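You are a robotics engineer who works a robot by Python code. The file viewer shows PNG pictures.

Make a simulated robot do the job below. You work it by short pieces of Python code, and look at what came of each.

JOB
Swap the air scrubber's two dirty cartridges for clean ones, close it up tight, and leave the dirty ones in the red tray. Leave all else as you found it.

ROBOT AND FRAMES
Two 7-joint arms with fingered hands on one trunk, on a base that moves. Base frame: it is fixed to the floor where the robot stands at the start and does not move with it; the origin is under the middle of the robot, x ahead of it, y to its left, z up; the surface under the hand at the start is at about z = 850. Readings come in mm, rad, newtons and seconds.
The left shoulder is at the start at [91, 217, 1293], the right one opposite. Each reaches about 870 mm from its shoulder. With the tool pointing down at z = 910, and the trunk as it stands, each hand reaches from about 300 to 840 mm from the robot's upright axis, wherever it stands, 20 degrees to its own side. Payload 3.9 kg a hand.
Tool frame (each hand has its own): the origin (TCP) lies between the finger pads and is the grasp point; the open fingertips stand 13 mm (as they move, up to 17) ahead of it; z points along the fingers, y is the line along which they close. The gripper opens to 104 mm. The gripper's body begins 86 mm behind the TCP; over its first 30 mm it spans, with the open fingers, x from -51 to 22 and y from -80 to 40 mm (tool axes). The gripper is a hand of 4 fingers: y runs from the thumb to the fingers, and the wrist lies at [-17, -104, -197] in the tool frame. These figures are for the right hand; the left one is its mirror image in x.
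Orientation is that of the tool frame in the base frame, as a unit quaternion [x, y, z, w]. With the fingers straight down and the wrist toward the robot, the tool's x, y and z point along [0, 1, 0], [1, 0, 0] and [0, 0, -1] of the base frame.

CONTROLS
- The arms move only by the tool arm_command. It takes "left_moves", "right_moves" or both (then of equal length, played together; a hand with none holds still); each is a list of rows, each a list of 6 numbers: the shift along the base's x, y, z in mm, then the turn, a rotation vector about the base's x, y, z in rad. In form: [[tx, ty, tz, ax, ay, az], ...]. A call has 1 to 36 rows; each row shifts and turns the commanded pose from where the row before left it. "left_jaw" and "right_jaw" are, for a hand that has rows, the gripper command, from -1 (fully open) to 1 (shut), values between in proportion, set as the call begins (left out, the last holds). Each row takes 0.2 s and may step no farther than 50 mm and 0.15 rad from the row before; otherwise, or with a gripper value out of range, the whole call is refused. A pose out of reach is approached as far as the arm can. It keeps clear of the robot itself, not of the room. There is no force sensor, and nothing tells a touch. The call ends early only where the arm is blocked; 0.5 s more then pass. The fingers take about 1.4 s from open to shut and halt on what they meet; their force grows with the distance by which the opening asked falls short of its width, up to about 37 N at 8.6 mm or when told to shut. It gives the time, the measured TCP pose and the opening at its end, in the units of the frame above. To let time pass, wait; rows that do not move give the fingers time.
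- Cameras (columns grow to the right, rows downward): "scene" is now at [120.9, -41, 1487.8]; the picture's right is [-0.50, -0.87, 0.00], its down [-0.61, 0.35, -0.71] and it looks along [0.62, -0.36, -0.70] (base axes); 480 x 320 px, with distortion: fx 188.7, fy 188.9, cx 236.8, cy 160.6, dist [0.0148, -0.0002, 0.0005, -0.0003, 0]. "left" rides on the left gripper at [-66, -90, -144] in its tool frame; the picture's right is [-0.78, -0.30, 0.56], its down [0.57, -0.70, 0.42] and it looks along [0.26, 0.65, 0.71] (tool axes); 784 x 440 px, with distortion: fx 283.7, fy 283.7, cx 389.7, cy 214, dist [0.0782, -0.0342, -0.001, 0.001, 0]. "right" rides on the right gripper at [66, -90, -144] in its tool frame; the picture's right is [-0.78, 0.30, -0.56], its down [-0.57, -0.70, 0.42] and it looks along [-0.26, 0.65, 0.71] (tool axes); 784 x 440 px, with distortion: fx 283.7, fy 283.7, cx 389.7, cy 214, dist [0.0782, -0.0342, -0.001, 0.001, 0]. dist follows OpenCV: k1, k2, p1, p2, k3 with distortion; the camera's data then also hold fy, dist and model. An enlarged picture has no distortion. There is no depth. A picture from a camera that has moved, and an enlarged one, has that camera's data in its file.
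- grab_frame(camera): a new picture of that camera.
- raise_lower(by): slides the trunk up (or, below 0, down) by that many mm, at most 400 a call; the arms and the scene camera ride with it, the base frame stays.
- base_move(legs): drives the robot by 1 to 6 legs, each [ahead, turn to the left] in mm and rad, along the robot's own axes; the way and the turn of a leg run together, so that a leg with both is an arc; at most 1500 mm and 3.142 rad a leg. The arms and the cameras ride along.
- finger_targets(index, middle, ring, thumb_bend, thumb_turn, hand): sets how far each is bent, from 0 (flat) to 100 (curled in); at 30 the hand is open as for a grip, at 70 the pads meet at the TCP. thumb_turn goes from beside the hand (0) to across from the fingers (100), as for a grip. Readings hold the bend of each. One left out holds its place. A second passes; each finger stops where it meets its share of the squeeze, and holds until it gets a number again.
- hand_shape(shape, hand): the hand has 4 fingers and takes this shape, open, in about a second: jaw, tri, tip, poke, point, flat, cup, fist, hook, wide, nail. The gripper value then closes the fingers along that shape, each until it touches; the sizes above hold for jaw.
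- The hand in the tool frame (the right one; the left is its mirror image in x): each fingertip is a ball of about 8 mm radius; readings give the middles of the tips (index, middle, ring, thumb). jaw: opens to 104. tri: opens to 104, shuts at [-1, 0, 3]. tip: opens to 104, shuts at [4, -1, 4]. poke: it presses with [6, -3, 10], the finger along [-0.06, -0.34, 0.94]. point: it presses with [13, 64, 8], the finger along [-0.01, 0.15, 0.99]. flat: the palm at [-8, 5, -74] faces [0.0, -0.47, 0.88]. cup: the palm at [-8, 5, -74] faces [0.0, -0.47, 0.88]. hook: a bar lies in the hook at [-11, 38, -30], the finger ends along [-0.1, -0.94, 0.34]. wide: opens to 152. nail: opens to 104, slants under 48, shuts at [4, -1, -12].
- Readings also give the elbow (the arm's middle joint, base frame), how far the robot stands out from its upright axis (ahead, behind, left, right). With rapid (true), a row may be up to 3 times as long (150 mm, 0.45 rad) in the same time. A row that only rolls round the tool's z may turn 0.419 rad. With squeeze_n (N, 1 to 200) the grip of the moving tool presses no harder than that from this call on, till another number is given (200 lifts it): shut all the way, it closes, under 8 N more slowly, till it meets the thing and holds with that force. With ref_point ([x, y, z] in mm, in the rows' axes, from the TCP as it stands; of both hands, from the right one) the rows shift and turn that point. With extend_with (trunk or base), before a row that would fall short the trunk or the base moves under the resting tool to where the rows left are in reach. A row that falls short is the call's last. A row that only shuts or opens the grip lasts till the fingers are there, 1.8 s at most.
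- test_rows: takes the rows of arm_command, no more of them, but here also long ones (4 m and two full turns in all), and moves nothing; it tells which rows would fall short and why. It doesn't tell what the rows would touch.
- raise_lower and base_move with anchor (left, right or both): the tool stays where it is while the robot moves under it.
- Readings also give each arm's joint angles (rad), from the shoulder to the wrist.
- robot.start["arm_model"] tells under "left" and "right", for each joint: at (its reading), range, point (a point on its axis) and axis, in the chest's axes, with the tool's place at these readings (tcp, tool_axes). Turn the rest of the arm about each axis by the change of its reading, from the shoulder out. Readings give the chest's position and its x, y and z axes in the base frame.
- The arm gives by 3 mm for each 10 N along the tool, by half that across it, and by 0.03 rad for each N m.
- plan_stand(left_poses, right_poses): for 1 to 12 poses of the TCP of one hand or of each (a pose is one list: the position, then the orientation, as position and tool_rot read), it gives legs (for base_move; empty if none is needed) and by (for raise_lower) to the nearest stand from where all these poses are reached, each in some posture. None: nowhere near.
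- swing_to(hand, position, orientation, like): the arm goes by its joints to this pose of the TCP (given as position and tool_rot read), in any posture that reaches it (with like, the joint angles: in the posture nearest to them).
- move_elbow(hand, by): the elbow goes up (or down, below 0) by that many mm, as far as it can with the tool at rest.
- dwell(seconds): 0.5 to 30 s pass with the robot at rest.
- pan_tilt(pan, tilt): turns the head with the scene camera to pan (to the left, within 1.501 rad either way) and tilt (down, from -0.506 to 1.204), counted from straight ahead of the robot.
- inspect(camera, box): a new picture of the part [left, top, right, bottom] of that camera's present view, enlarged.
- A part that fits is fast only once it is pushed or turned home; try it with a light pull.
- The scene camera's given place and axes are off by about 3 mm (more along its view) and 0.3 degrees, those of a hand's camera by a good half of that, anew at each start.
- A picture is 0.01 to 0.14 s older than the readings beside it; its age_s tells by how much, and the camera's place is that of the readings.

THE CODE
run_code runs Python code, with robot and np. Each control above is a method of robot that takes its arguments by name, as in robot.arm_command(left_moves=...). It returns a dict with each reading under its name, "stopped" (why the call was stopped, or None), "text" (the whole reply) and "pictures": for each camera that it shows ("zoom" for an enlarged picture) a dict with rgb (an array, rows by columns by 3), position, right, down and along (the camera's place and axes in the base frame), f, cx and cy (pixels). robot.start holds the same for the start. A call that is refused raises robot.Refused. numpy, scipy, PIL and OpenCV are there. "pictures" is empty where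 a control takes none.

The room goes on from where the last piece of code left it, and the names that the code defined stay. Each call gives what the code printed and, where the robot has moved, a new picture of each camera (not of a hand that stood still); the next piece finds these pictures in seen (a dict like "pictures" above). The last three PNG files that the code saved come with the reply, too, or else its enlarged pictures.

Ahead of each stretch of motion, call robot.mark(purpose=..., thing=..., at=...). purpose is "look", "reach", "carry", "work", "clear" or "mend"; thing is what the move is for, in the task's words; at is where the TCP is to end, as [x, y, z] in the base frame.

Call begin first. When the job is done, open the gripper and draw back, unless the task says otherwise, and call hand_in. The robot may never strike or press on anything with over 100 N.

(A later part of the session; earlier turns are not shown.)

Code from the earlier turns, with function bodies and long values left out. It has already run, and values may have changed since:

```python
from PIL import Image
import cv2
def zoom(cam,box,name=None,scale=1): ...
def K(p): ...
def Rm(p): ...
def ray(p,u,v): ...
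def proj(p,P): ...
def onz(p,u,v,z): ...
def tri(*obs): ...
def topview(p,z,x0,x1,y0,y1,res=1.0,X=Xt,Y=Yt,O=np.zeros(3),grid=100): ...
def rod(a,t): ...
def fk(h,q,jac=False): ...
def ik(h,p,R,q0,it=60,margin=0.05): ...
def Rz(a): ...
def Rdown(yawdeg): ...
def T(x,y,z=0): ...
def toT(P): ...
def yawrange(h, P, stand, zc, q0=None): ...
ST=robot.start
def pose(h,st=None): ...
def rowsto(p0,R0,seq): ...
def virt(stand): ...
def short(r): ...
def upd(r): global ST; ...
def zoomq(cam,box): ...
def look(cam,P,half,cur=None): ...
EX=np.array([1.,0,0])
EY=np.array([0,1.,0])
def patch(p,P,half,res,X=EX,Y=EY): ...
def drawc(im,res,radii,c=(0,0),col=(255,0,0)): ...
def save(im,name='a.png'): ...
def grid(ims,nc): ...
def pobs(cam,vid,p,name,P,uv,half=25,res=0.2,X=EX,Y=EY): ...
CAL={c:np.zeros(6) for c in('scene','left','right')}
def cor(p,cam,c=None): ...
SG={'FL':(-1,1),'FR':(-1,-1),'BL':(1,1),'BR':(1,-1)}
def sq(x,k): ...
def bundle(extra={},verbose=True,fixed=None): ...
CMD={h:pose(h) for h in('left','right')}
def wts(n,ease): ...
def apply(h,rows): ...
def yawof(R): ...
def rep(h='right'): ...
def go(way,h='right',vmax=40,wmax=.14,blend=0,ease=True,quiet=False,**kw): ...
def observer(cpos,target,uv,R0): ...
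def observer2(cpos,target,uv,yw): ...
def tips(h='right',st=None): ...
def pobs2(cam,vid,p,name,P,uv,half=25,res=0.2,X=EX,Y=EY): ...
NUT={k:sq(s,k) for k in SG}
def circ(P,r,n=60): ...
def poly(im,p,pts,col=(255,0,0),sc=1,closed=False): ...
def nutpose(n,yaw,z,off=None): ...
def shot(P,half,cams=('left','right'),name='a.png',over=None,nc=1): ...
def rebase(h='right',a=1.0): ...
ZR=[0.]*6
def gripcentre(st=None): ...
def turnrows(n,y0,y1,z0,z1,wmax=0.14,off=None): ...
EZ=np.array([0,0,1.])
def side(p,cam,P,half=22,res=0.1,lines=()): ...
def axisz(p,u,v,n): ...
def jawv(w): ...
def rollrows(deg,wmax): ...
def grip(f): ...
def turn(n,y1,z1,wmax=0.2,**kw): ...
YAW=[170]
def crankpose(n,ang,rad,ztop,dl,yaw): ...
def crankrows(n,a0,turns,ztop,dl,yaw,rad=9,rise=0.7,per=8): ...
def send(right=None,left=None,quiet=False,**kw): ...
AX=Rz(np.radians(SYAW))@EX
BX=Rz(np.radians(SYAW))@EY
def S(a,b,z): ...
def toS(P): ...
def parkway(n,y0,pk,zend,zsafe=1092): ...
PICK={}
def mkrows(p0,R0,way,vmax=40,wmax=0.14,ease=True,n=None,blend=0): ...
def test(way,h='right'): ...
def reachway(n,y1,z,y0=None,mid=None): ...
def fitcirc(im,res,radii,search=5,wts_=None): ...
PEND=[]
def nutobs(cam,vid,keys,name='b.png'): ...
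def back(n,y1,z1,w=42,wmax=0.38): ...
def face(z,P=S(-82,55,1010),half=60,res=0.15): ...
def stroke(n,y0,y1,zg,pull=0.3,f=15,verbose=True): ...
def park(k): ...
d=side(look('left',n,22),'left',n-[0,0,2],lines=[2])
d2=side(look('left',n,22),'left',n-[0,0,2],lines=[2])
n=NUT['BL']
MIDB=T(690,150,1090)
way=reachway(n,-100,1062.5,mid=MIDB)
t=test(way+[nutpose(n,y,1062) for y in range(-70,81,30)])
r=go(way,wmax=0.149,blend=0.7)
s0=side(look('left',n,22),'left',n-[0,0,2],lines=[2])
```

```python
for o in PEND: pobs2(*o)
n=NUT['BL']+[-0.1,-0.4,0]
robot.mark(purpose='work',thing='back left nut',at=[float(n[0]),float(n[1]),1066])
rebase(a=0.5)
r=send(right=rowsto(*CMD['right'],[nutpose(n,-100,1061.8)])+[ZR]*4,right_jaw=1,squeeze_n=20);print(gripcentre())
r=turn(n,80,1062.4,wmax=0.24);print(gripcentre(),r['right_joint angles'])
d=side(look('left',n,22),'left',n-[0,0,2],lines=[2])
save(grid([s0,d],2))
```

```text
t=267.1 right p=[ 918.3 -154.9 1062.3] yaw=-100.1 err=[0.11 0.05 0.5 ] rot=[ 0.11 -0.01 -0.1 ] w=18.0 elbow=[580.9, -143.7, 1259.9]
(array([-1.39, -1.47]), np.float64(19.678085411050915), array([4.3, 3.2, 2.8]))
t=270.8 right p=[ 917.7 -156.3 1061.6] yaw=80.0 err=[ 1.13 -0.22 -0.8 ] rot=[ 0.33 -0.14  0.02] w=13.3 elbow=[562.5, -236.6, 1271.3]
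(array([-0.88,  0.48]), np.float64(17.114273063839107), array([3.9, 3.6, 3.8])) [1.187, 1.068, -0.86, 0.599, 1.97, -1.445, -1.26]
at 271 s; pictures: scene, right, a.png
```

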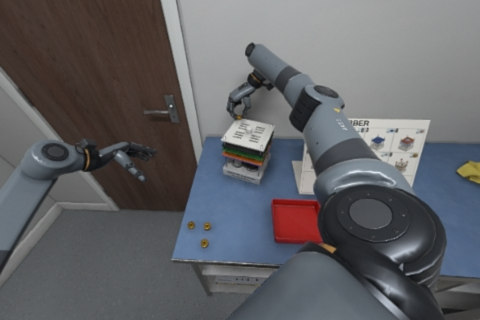

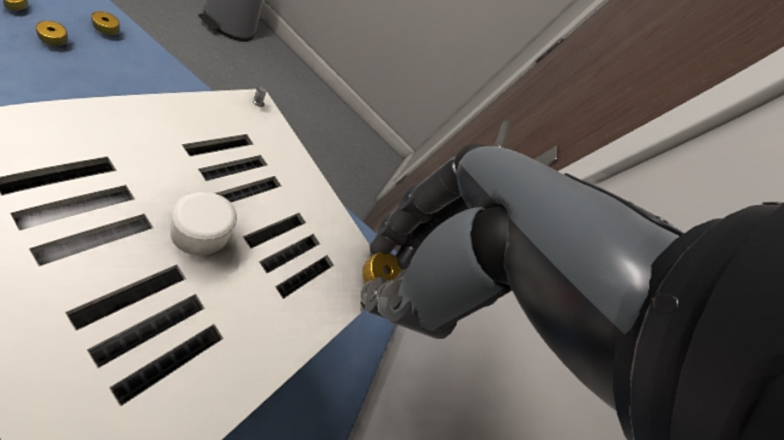

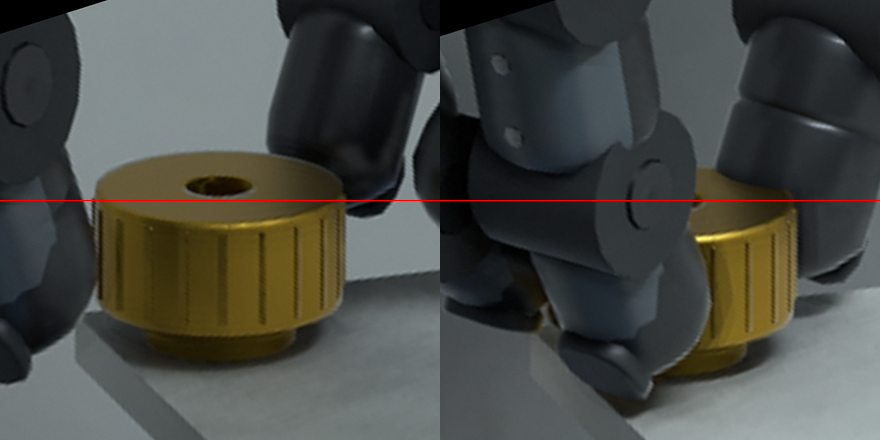

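```python
for i in range(1,9):
    r=stroke(n,-100,80,1062.0+0.5*i,pull=0.2 if i<8 else 3.0)
d2=side(look('left',n,22),'left',n-[0,0,2],lines=[2])
save(grid([d,d2],2))
```

```text
t=278.7 right p=[ 914.2 -155.  1062.2] yaw=80.4 err=[-2.37  1.08 -1.  ] rot=[0.24 0.09 0.36] w=15.0 elbow=[565.6, -235.6, 1272.1]
   grip [-3.02 -0.69] 18.4 -> [-3.48 -0.67] 18.2
t=287.0 right p=[ 916.6 -155.1 1062.6] yaw=80.4 err=[ 0.03  0.98 -1.1 ] rot=[-0.02 -0.23  0.36] w=15.5 elbow=[563.8, -241.4, 1276.5]
   grip [-1.65 -0.36] 18.5 -> [-1.1   1.19] 17.5
t=295.0 right p=[ 916.5 -155.9 1063.6] yaw=80.2 err=[-0.07  0.18 -0.6 ] rot=[ 0.   -0.    0.24] w=16.7 elbow=[565.1, -234.1, 1276.9]
   grip [-1.49 -0.26] 18.2 -> [-0.76  1.37] 18.0
t=303.2 right p=[ 916.6 -156.7 1062.7] yaw=80.2 err=[ 0.03 -0.62 -2.  ] rot=[ 0.1  -0.12  0.24] w=16.5 elbow=[564.2, -234.7, 1278.6]
   grip [-1.73  0.74] 17.7 -> [-0.3  0.9] 17.3
t=311.4 right p=[ 918.2 -155.3 1065.6] yaw=80.0 err=[1.63 0.78 0.4 ] rot=[ 0.07 -0.47  0.02] w=17.2 elbow=[565.6, -235.4, 1282.1]
   grip [-3.29  0.27] 18.2 -> [-0.84  0.14] 18.0
t=319.9 right p=[ 916.7 -155.9 1065.2] yaw=80.2 err=[ 0.13  0.18 -0.5 ] rot=[-0.13 -0.22  0.24] w=17.0 elbow=[563.4, -233.3, 1282.5]
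   grip [-2.32 -0.59] 18.4 -> [-1.48 -0.03] 17.4
t=328.1 right p=[ 915.2 -156.3 1065.9] yaw=80.4 err=[-1.37 -0.22 -0.3 ] rot=[ 0.2  -0.36  0.36] w=14.8 elbow=[565.5, -237.0, 1286.1]
   grip [-2.31  0.26] 18.2 -> [-2.06  0.45] 17.9
t=336.3 right p=[ 917.2 -156.4 1069.5] yaw=80.2 err=[ 0.63 -0.32  0.  ] rot=[ 0.55 -0.28  0.24] w=15.2 elbow=[565.2, -233.5, 1288.0]
   grip [-1.32  0.94] 18.0 -> [-0.13  0.48] 17.5
at 336 s; pictures: scene, right, a.png
```

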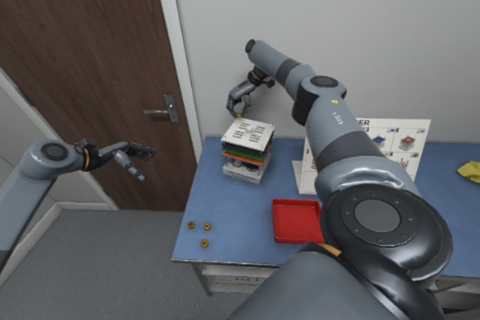

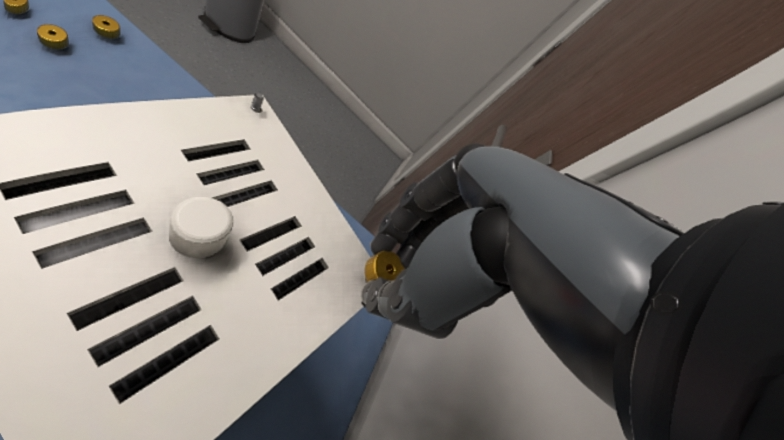

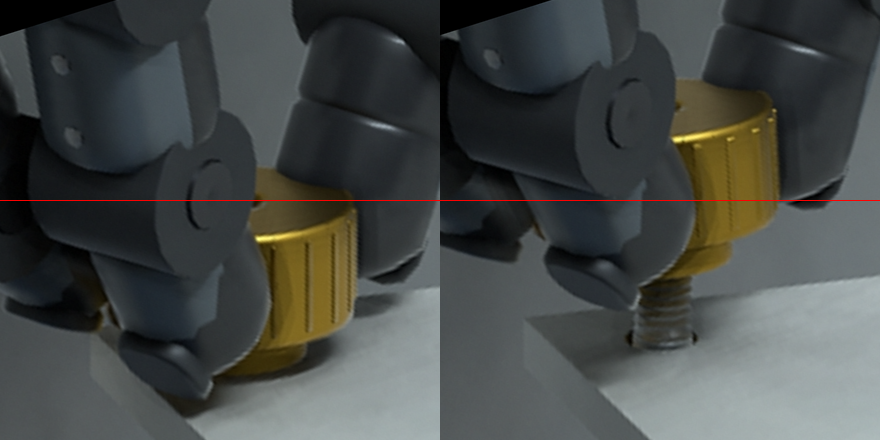

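```python
park('BL')
zl5=look('left',S(0,0,1040),100);zs5=look('scene',S(0,0,1040),100)
res=0.25
ims=[patch(cor(zl5,'left'),S(0,0,1047.5),110,res,X=AX,Y=BX),patch(cor(zs5,'scene'),S(0,0,1047.5),110,res,X=AX,Y=BX)]
save(zl5['rgb']);save(np.array(Image.fromarray(zs5['rgb']).resize((960,640),Image.LANCZOS)),'b.png')
kz=look('left',S(0,0,1058),22);save(side(kz,'left',S(0,0,1058),lines=[-10.5,0,10]),'c.png')
```

```text
every row is in reach
t=341.2 right p=[529.2 121.  863.9] yaw=118.4 err=[ 0.1  -0.06  0.4 ] rot=[0.08 0.14 0.38] w=14.8 elbow=[546.3, -268.8, 1227.9]
(array([-0.13,  0.48]), np.float64(17.483924857523586), array([4.3, 4.7, 3.1]))
at 341 s; pictures: scene, right, a.png, b.png, c.png
```

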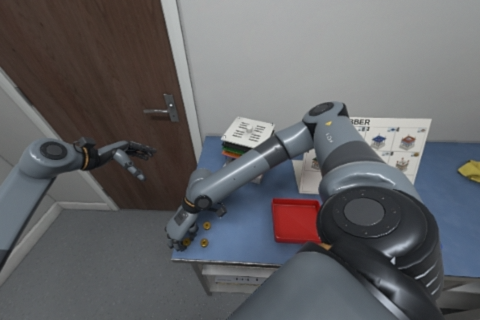

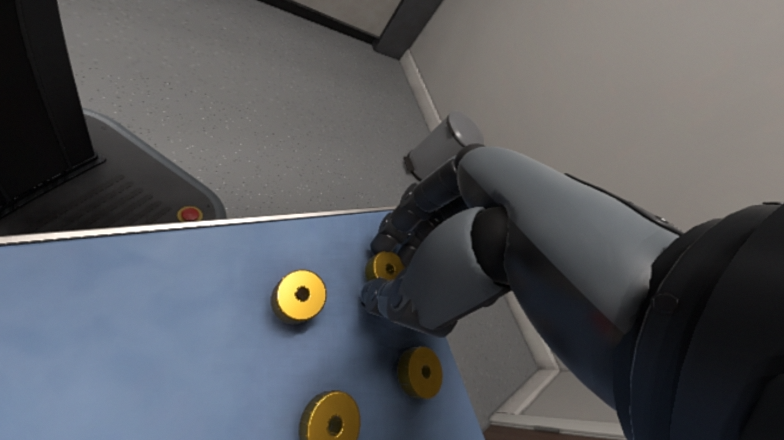

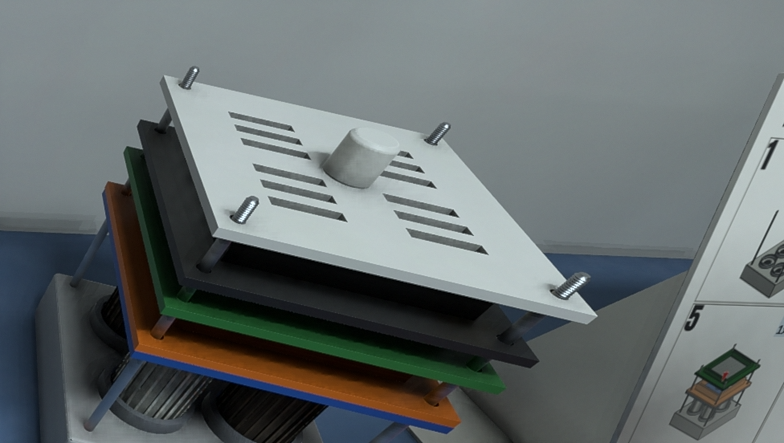

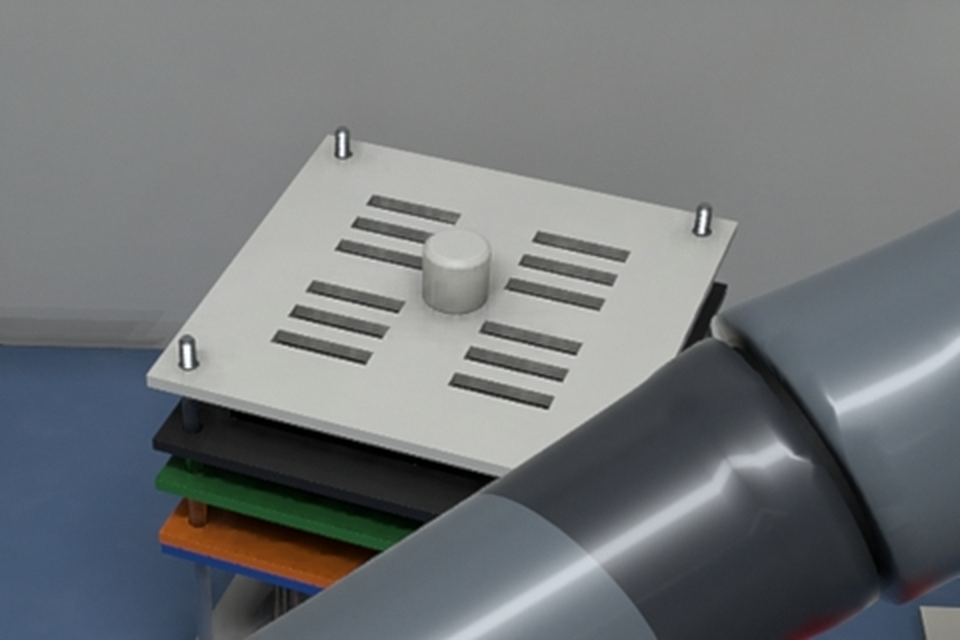

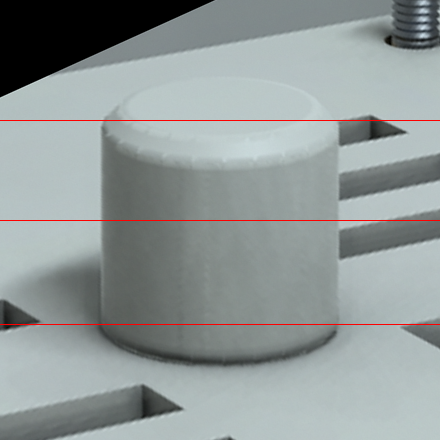

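```python
s,C,Vv,E=bundle();CAL.update(C)
NUT={k:sq(s,k) for k in SG};SC=np.array([s[0],s[1],0]);SYAW=np.degrees(s[2]);AX=Rz(s[2])@EX;BX=Rz(s[2])@EY
LIDSPOT=T(503,92);STK=S(-196,102,0);print(toT(STK))
YL=98
kn=S(0,0,0)
wayA=reachway(kn,YL,1064,mid=T(660,150,1095))
wayA=[(w[0]+([0,0,10] if i in(2,3) else 0),)+tuple(w[1:]) for i,w in enumerate(wayA)]
def lidway(zend):
    p,R=nutpose(kn,YL,1064)
    q,R2=nutpose(LIDSPOT,YL+10,zend)
    return [(p+[0,0,20],R,6),(p+[0,0,32],R,15),(T(640,110,1096),Rdown(YL+4)),(T(545,98,975),Rdown(YL+9)),(q+[0,0,30],R2,25),(q+[0,0,8],R2,15),(q,R2,6)]
print(test(wayA+lidway(870)))
```

```text
sq [ 816.88 -170.16] -36.692824952807065 [  71.76 1061.23] sd [0.27 0.28 0.   0.09 0.92] cost 11.66797238100957 168
scene [-0.94 -2.06 -3.9 ] [-0.11  0.17 -0.24]
left [1.22 1.38 3.83] [ 0.05 -0.04 -0.16]
right [-0.72  0.3  -0.99] [ 0.   -0.02 -0.  ]
[682.01 234.63   0.  ]
every row is in reach
at 341 s; pictures: scene
```

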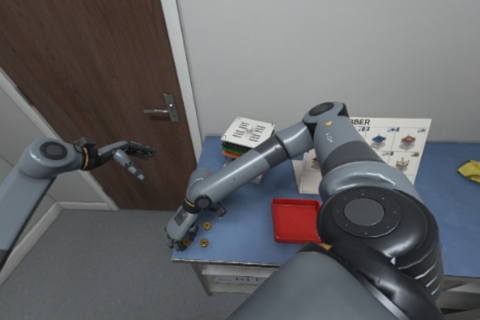

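```python
robot.mark(purpose='clear',thing='back left nut',at=[float(x) for x in CMD['right'][0]])
r=send(right=[ZR],right_jaw=jawv(42),quiet=True)
robot.mark(purpose='reach',thing='lid',at=[float(kn[0]),float(kn[1]),1064])
r=go(wayA,wmax=0.149,blend=0.7)
print(r['right_joint angles'])
z=look('right',S(0,0,1069),22);im=patch(cor(z,'right'),S(0,0,1069.8),25,0.2);uv=fitcirc(im,0.2,[10]);print(-(np.array(uv)[::-1]-124.5)*0.2)
save(grid([drawc(im,0.2,[10,12]),side(look('left',S(0,0,1058),25),'left',S(0,0,1058),half=30,res=0.15)],2))
```

```text
t=347.9 right p=[ 817.  -170.9 1065.2] yaw=98.0 err=[0.71 0.05 1.2 ] rot=[-0.02  0.23  0.02] w=42.2 elbow=[508.2, -333.7, 1312.0]
[1.154, 1.497, -1.201, 1.236, 2.377, -1.36, -1.401]
[1.9 0.1]
at 348 s; pictures: scene, right, a.png
```

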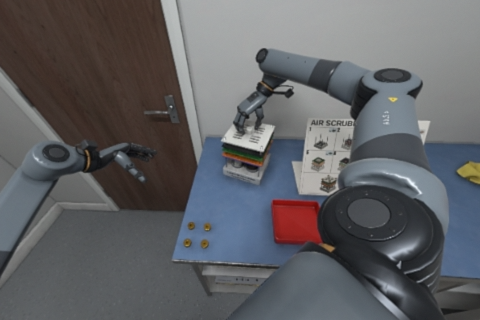

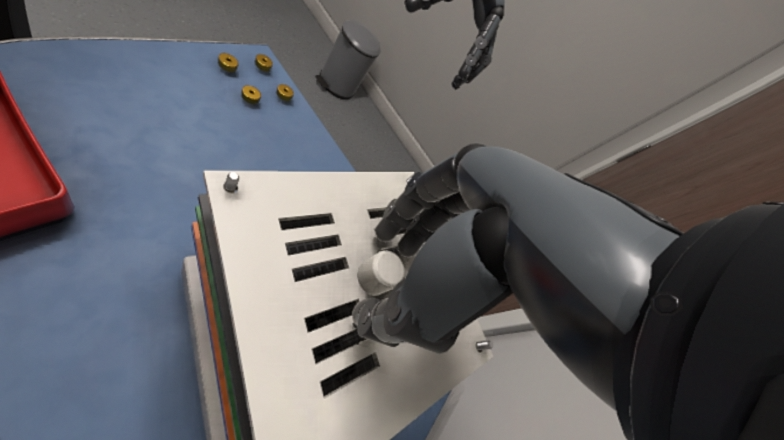

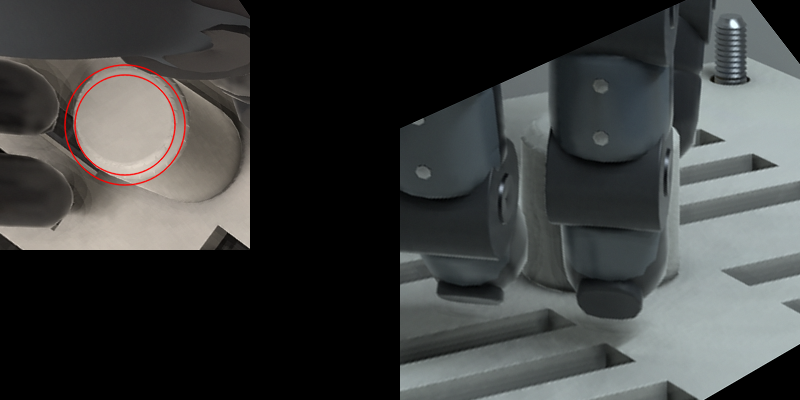

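```python
rebase(a=0.4)
robot.mark(purpose='carry',thing='lid',at=[float(LIDSPOT[0]),float(LIDSPOT[1]),870])
r=send(right=rowsto(*CMD['right'],[nutpose(kn+[0.4,0,0],YL,1063.5)])+[ZR]*5,right_jaw=1,squeeze_n=25);print(gripcentre())
REF={}
def keepref(name):
    cur=robot.grab_frame(camera='right')['pictures']['right']
    REF[name]=dict(pose=pose('right'),cmd=CMD['right'],tips=ST['right_fingertips'],full=cur,zoom=zoomq('right',[150,130,370,254]))
keepref('lid0')
r=send(right=[[0,0,z,0,0,0] for z in(2,4,5,6,5)]);print(gripcentre())
keepref('lid1')
save(grid([REF['lid0']['zoom']['rgb'],REF['lid1']['zoom']['rgb']],1))
save(look('left',S(0,0,1040),100)['rgb'],'b.png')
```

```text
t=349.6 right p=[ 816.5 -170.7 1062. ] yaw=98.0 err=[-0.19  0.25 -1.5 ] rot=[0.1  0.24 0.02] w=15.5 elbow=[508.2, -333.7, 1312.0]
(array([-0.03, -0.8 ]), np.float64(17.50150797960612), array([3.5, 3.8, 3.6]))
t=351.0 right p=[ 815.8 -171.6 1084.1] yaw=98.0 err=[-0.89 -0.65 -1.4 ] rot=[-0.02  0.23  0.02] w=12.4 elbow=[505.2, -331.8, 1322.1]
(array([ 0.09, -0.83]), np.float64(17.471084749650707), array([3.5, 4. , 3.6]))
at 351 s; pictures: scene, right, a.png, b.png
```

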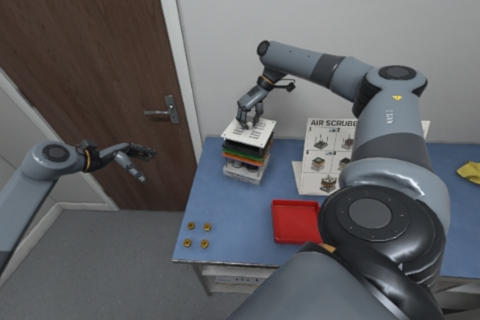

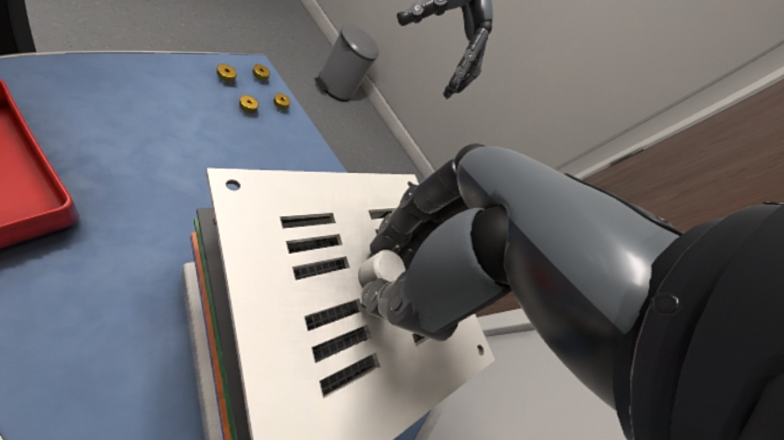

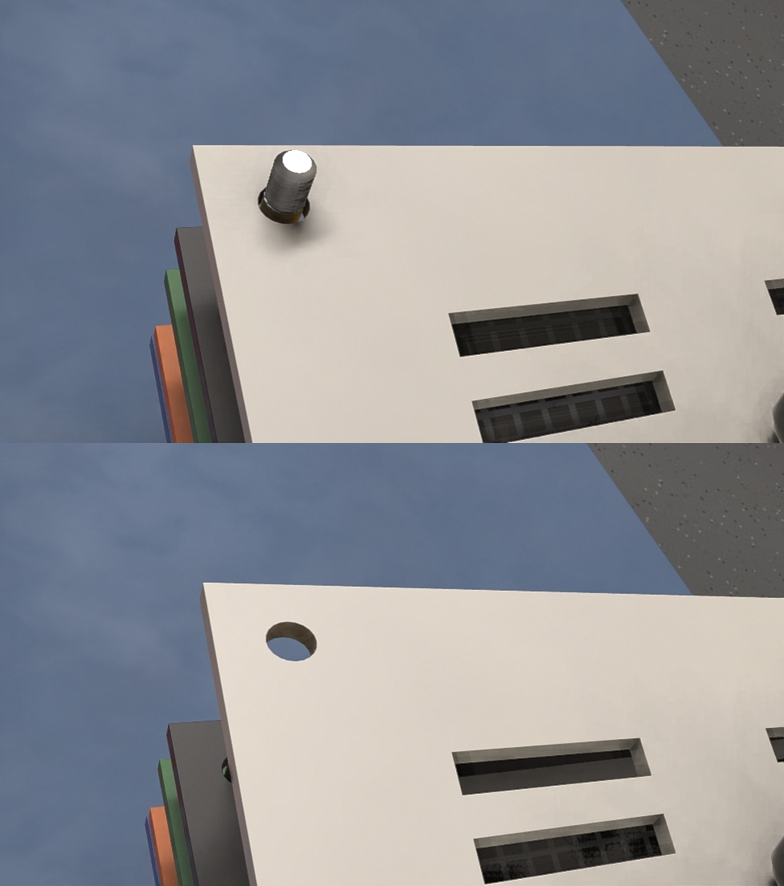

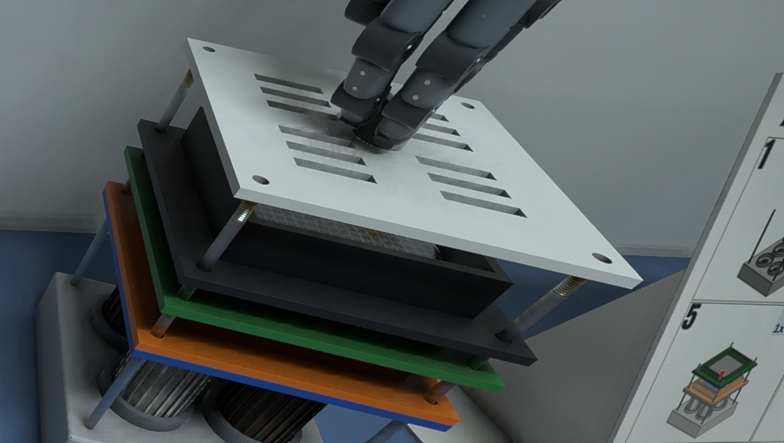

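```python
way=lidway(870.3)[1:]
r=go(way,vmax=30,blend=0.7);print(gripcentre())
keepref('lid2')
save(grid([REF['lid0']['zoom']['rgb'],REF['lid2']['zoom']['rgb']],1))
zb=look('left',S(0,0,1030),100);save(zb['rgb'],'b.png')
zs6=look('scene',S(0,0,1030),100);save(np.array(Image.fromarray(zs6['rgb']).resize((960,640),Image.LANCZOS)),'c.png')
```

```text
t=355.4 right p=[508.9 -57.5 870.6] yaw=107.9 err=[ 1.13 -0.2   0.3 ] rot=[ 0.11  0.02 -0.05] w=12.4 elbow=[449.0, -386.0, 1313.0]
(array([-0.82, -1.16]), np.float64(17.158956127294953), array([4. , 4. , 3.6]))
at 355 s; pictures: scene, right, a.png, b.png, c.png
```

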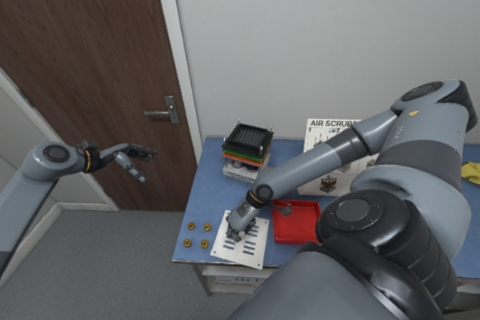

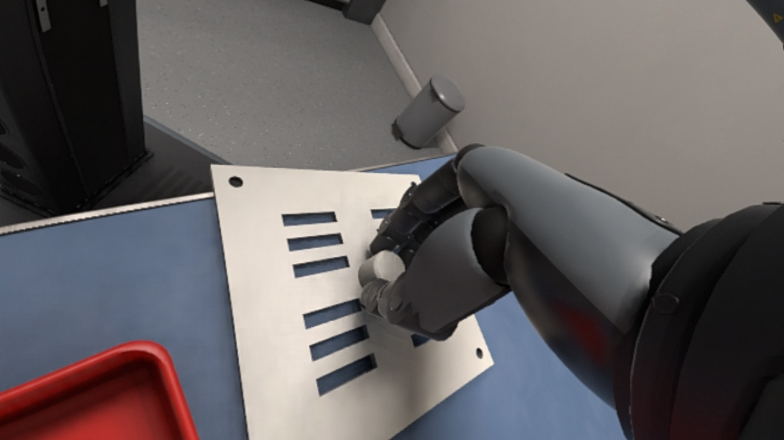

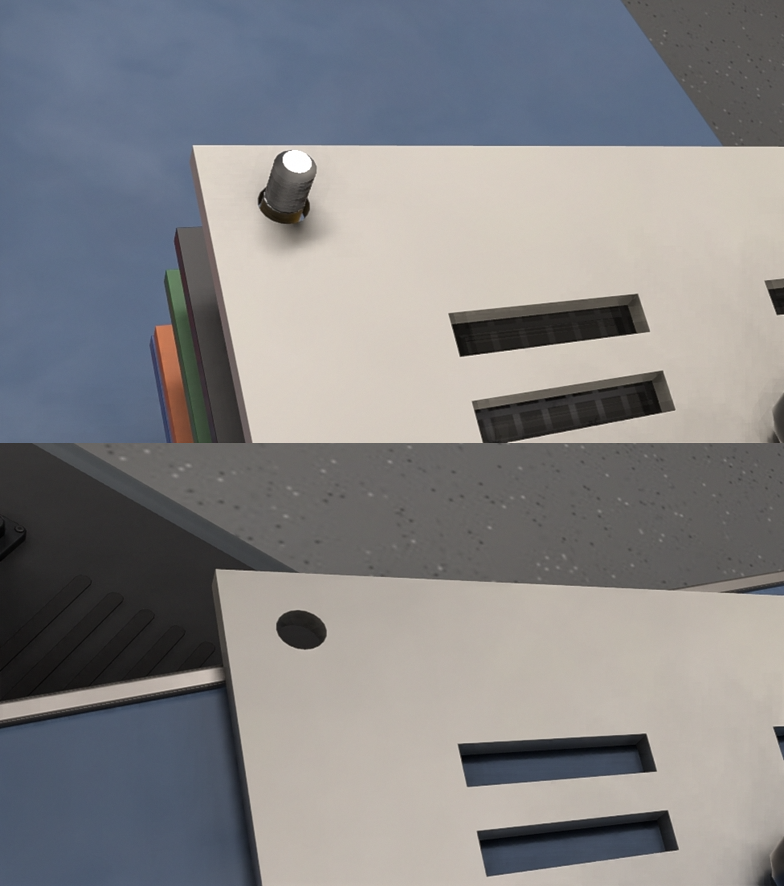

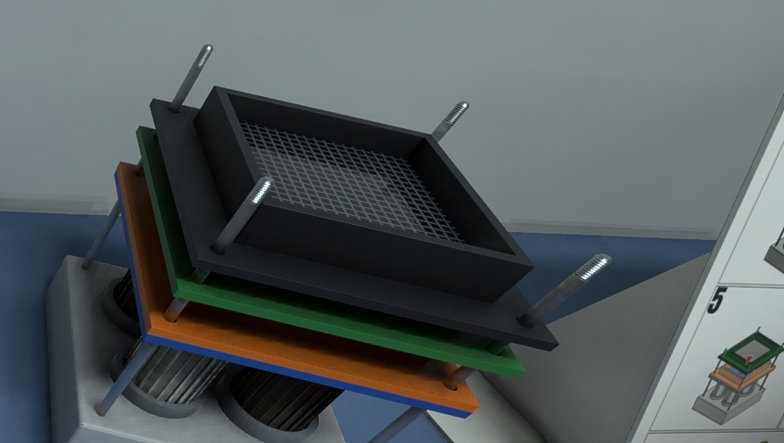

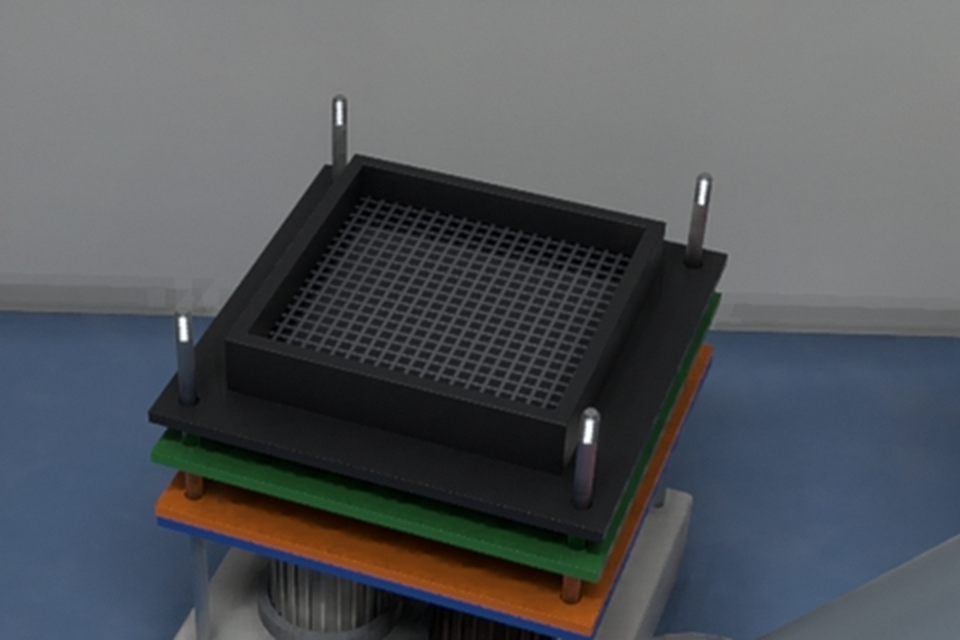

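```python
def sqr(h,z,c=(0,0),h2=None):
    h2=h if h2 is None else h2
    return np.array([S(c[0]+a*h,c[1]+b*h2,z) for a,b in[(-1,-1),(-1,1),(1,1),(1,-1),(-1,-1)]])
def gridlines(im,res,vals,col=(255,0,0)):
    im=im.copy();n=im.shape[0]
    for v in vals:
        k=int(round((n-1)/2-v/res));cv2.line(im,(0,k),(n,k),col,1);cv2.line(im,(k,0),(k,n),col,1)
    return im
def bright(im,g=0.6): return (255*(im/255.)**g).astype(np.uint8)
ims=[gridlines(bright(patch(cor(z,c),S(0,0,1043),90,0.3,X=AX,Y=BX)),0.3,[-60,60,-72,72]) for z,c in((zb,'left'),(zs6,'scene'))]
save(grid(ims,2))
```

```text
at 355 s; pictures: a.png
```

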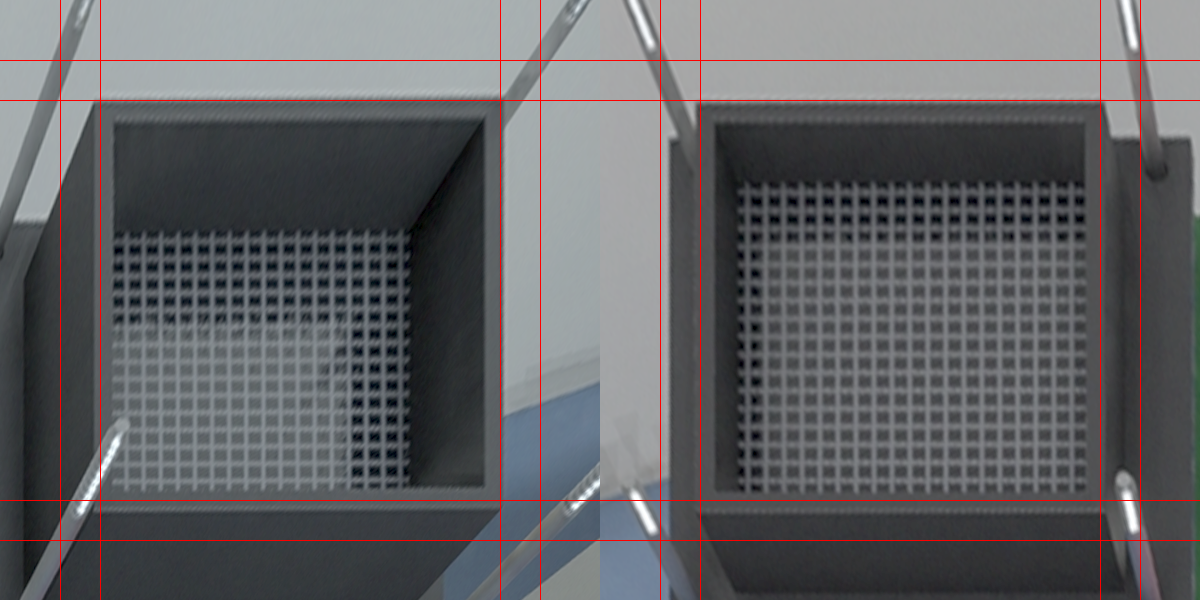

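```python
YPL=SYAW+90
def ppose(a,b,z,dyaw=0,off=(-3,0)):
    R=Rdown(YPL+dyaw);return S(a,b,z)-R@np.array([off[0],off[1],0]),R
robot.mark(purpose='clear',thing='lid',at=[float(x) for x in CMD['right'][0]])
r=send(right=[[0,0,-0.7,0,0,0],ZR],right_jaw=jawv(46),quiet=True)
PICK['lid']=(CMD['right'][0].copy(),pose('right')[0]);keepref('lid3')
p0=CMD['right'][0]
way=[(p0+[0,0,25],CMD['right'][1],15),(T(560,98,985),Rdown(100)),(T(660,105,1090),Rdown(82)),ppose(0,0,1082)]
t=test(way);print(t);assert 'every' in t
robot.mark(purpose='reach',thing='black frame',at=[float(x) for x in ppose(0,0,1035)[0]])
r=go(way,blend=0.7)
r=upd(robot.hand_shape(shape='wide',hand='right'));print(r['right_fingertips'],r['right_bend'],r['right_gripper_width'])
save(look('left',S(0,0,1060),110)['rgb'])
save(grid([REF['lid0']['zoom']['rgb'],REF['lid3']['zoom']['rgb']],1),'b.png')
```

```text
every row is in reach
t=360.5 right p=[ 814.2 -167.1 1081.8] yaw=53.5 err=[-0.28  1.26 -0.2 ] rot=[0.07 0.22 0.22] w=46.3 elbow=[441.4, -380.0, 1350.1]
[[15.0, 82.2, -13.3], [-10.8, 81.3, -10.6], [-36.6, 78.3, -13.1], [-0.2, -83.3, -12.2]] [14.0, 18.0, 17.0, 0.0, 96.0] 143.2
at 362 s; pictures: scene, right, a.png, b.png
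```

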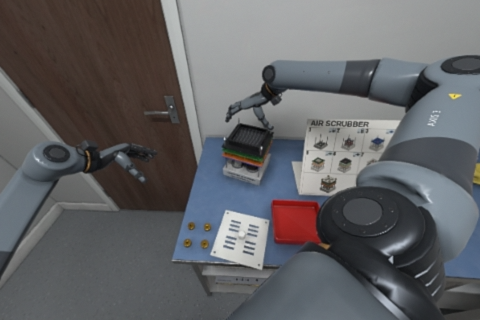

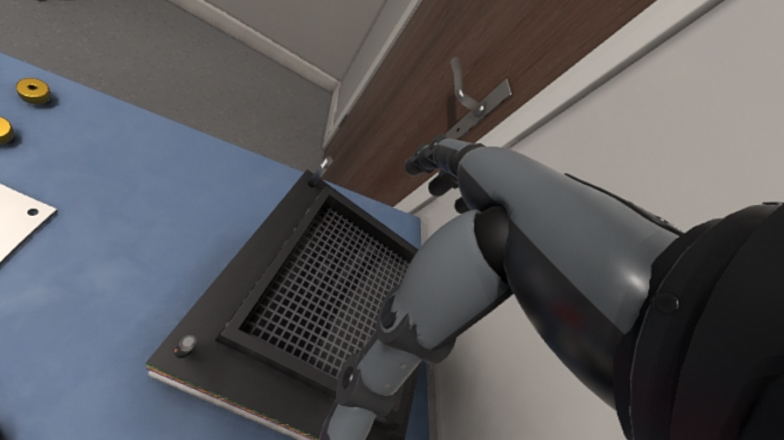

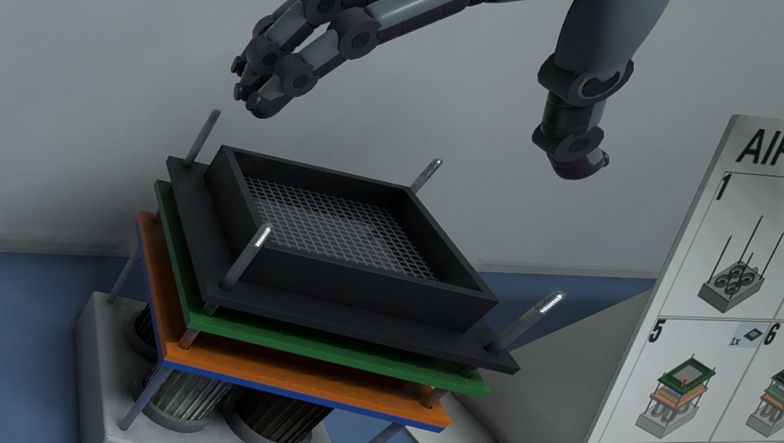

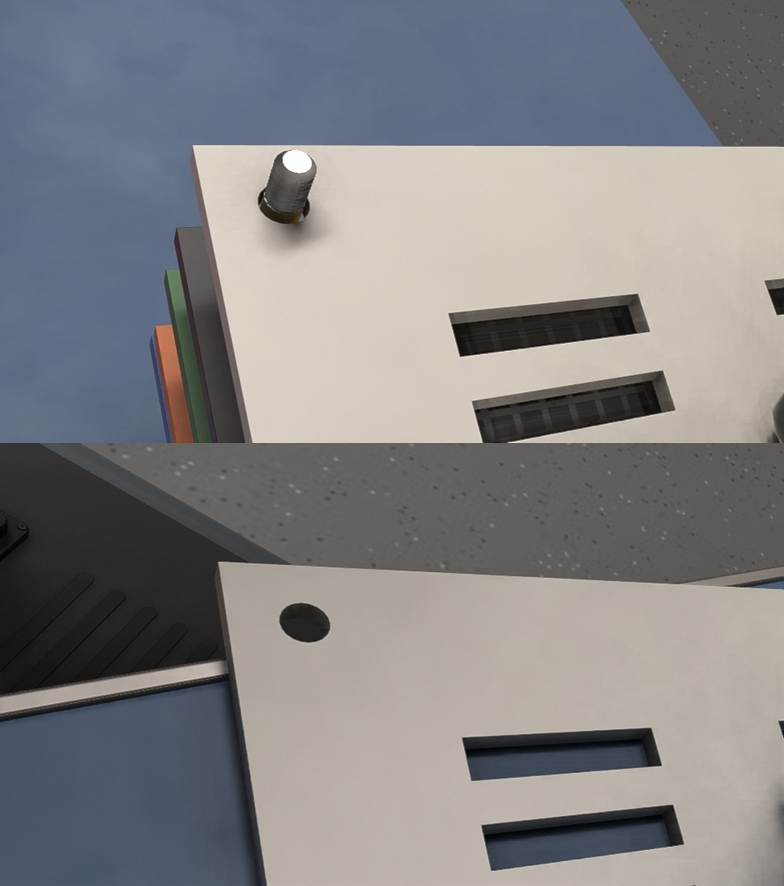

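```python
rebase(a=0.4)
r=go([ppose(0,0,1034.5)],vmax=14)
r=send(right=[ZR]*4,right_jaw=1,squeeze_n=15)
print(r['right_fingertips'],r['right_bend']);print([toS(t) for t in tips()])
zg=look('left',S(0,0,1040),100);save(zg['rgb'])
```

```text
t=363.4 right p=[ 816.5 -168.9 1035.6] yaw=53.5 err=[ 2.02 -0.54  1.1 ] rot=[0.14 0.07 0.22] w=150.6 elbow=[450.9, -377.0, 1343.0]
t=365.7 right p=[ 816.2 -166.9 1036.2] yaw=53.6 err=[1.72 1.46 1.7 ] rot=[0.14 0.07 0.33] w=121.7 elbow=[450.9, -377.0, 1343.0]
[[12.8, 66.1, -0.8], [-11.5, 65.5, 1.4], [-34.7, 64.3, -3.0], [0.5, -71.7, -4.3]] [27.0, 27.0, 26.0, 2.0, 97.0]
[array([ -15.67,   68.23, 1037.12]), array([   8.63,   67.77, 1034.85]), array([  31.84,   66.7 , 1039.19]), array([  -2.57,  -69.5 , 1040.41])]
at 366 s; pictures: scene, right, a.png
```

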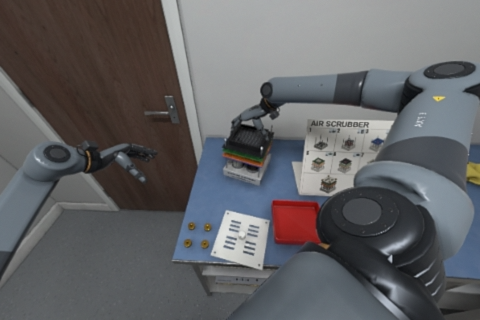

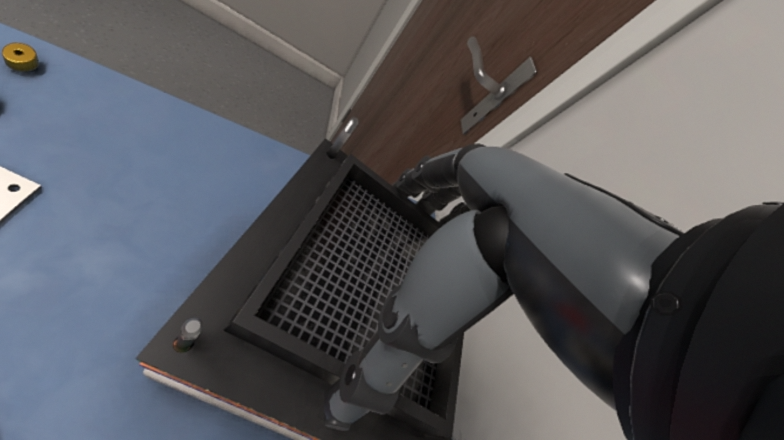

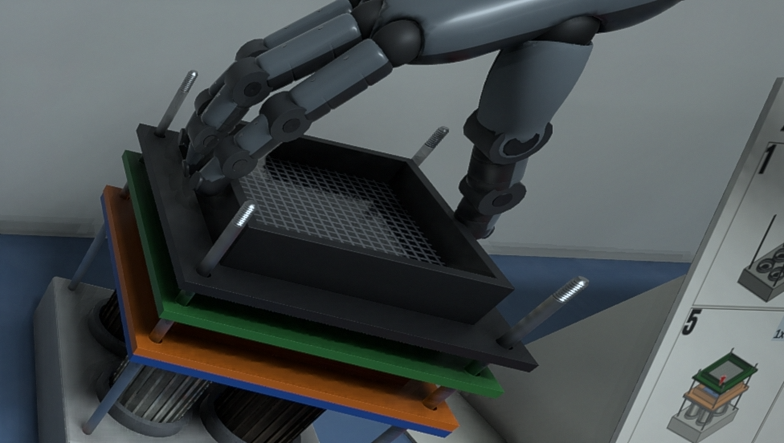

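```python
tp=tips()
za=look('left',tp[3]+[0,0,10],32);zb2=look('right',tp[3]+[0,0,5],25);zc=look('scene',S(0,0,1060),95)
save(grid([bright(za['rgb']),bright(zb2['rgb'])],1))
save(bright(patch(cor(zc,'scene'),S(0,0,1060),95,0.25,X=EZ,Y=BX)),'b.png')
```

```text
at 366 s; pictures: a.png, b.png
```

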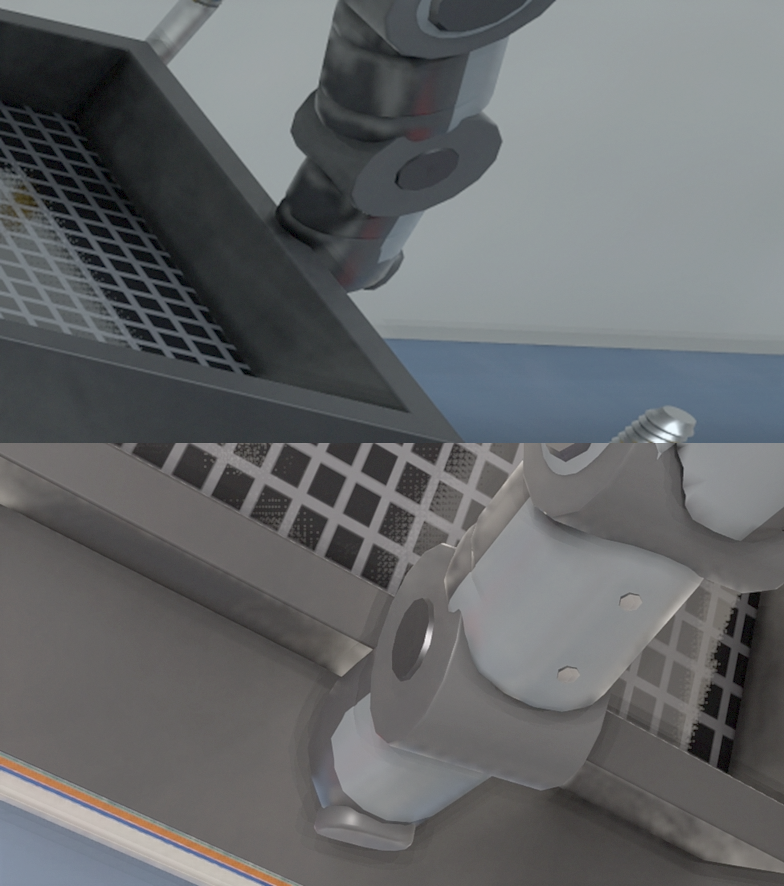

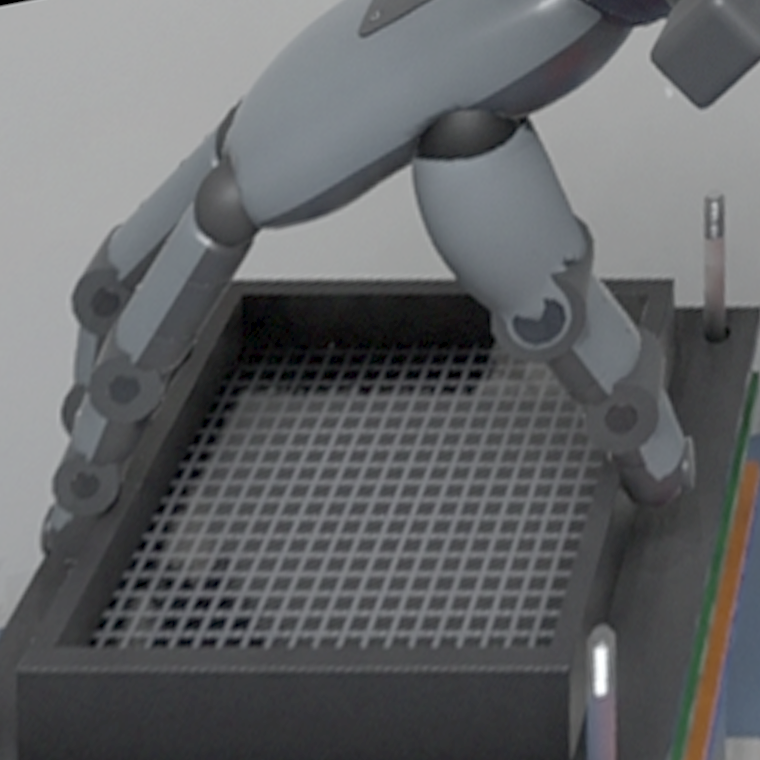

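```python
def keepref(name,box=(120,270,290,390)):
    cur=robot.grab_frame(camera='right')['pictures']['right']
    REF[name]=dict(pose=pose('right'),cmd=CMD['right'],tips=ST['right_fingertips'],full=cur,zoom=zoomq('right',box),zoom2=zoomq('right',[280,110,440,210]))
def cmp(*names,name='a.png'):
    save(grid([bright(REF[k][z]['rgb']) for k in names for z in('zoom','zoom2')],2),name)
keepref('black0')
robot.mark(purpose='carry',thing='black frame',at=[float(x) for x in ppose(-196,102,870)[0]])
r=send(right=[[0,0,z,0,0,0] for z in(2,4,5,5,4)]);print(r['right_fingertips'],r['right_bend'])
keepref('black1');cmp('black0','black1')
save(look('left',S(0,0,1040),100)['rgb'],'b.png')
```

```text
t=367.2 right p=[ 817.5 -162.5 1053.3] yaw=53.6 err=[ 3.02  5.86 -1.2 ] rot=[0.14 0.07 0.33] w=89.5 elbow=[450.1, -375.0, 1344.8]
[[11.9, 59.1, 3.4], [-11.7, 57.6, 3.5], [-35.1, 62.8, -2.4], [0.3, -49.1, 2.1]] [30.0, 31.0, 28.0, 40.0, 99.0]
at 369 s; pictures: scene, right, a.png, b.png
```

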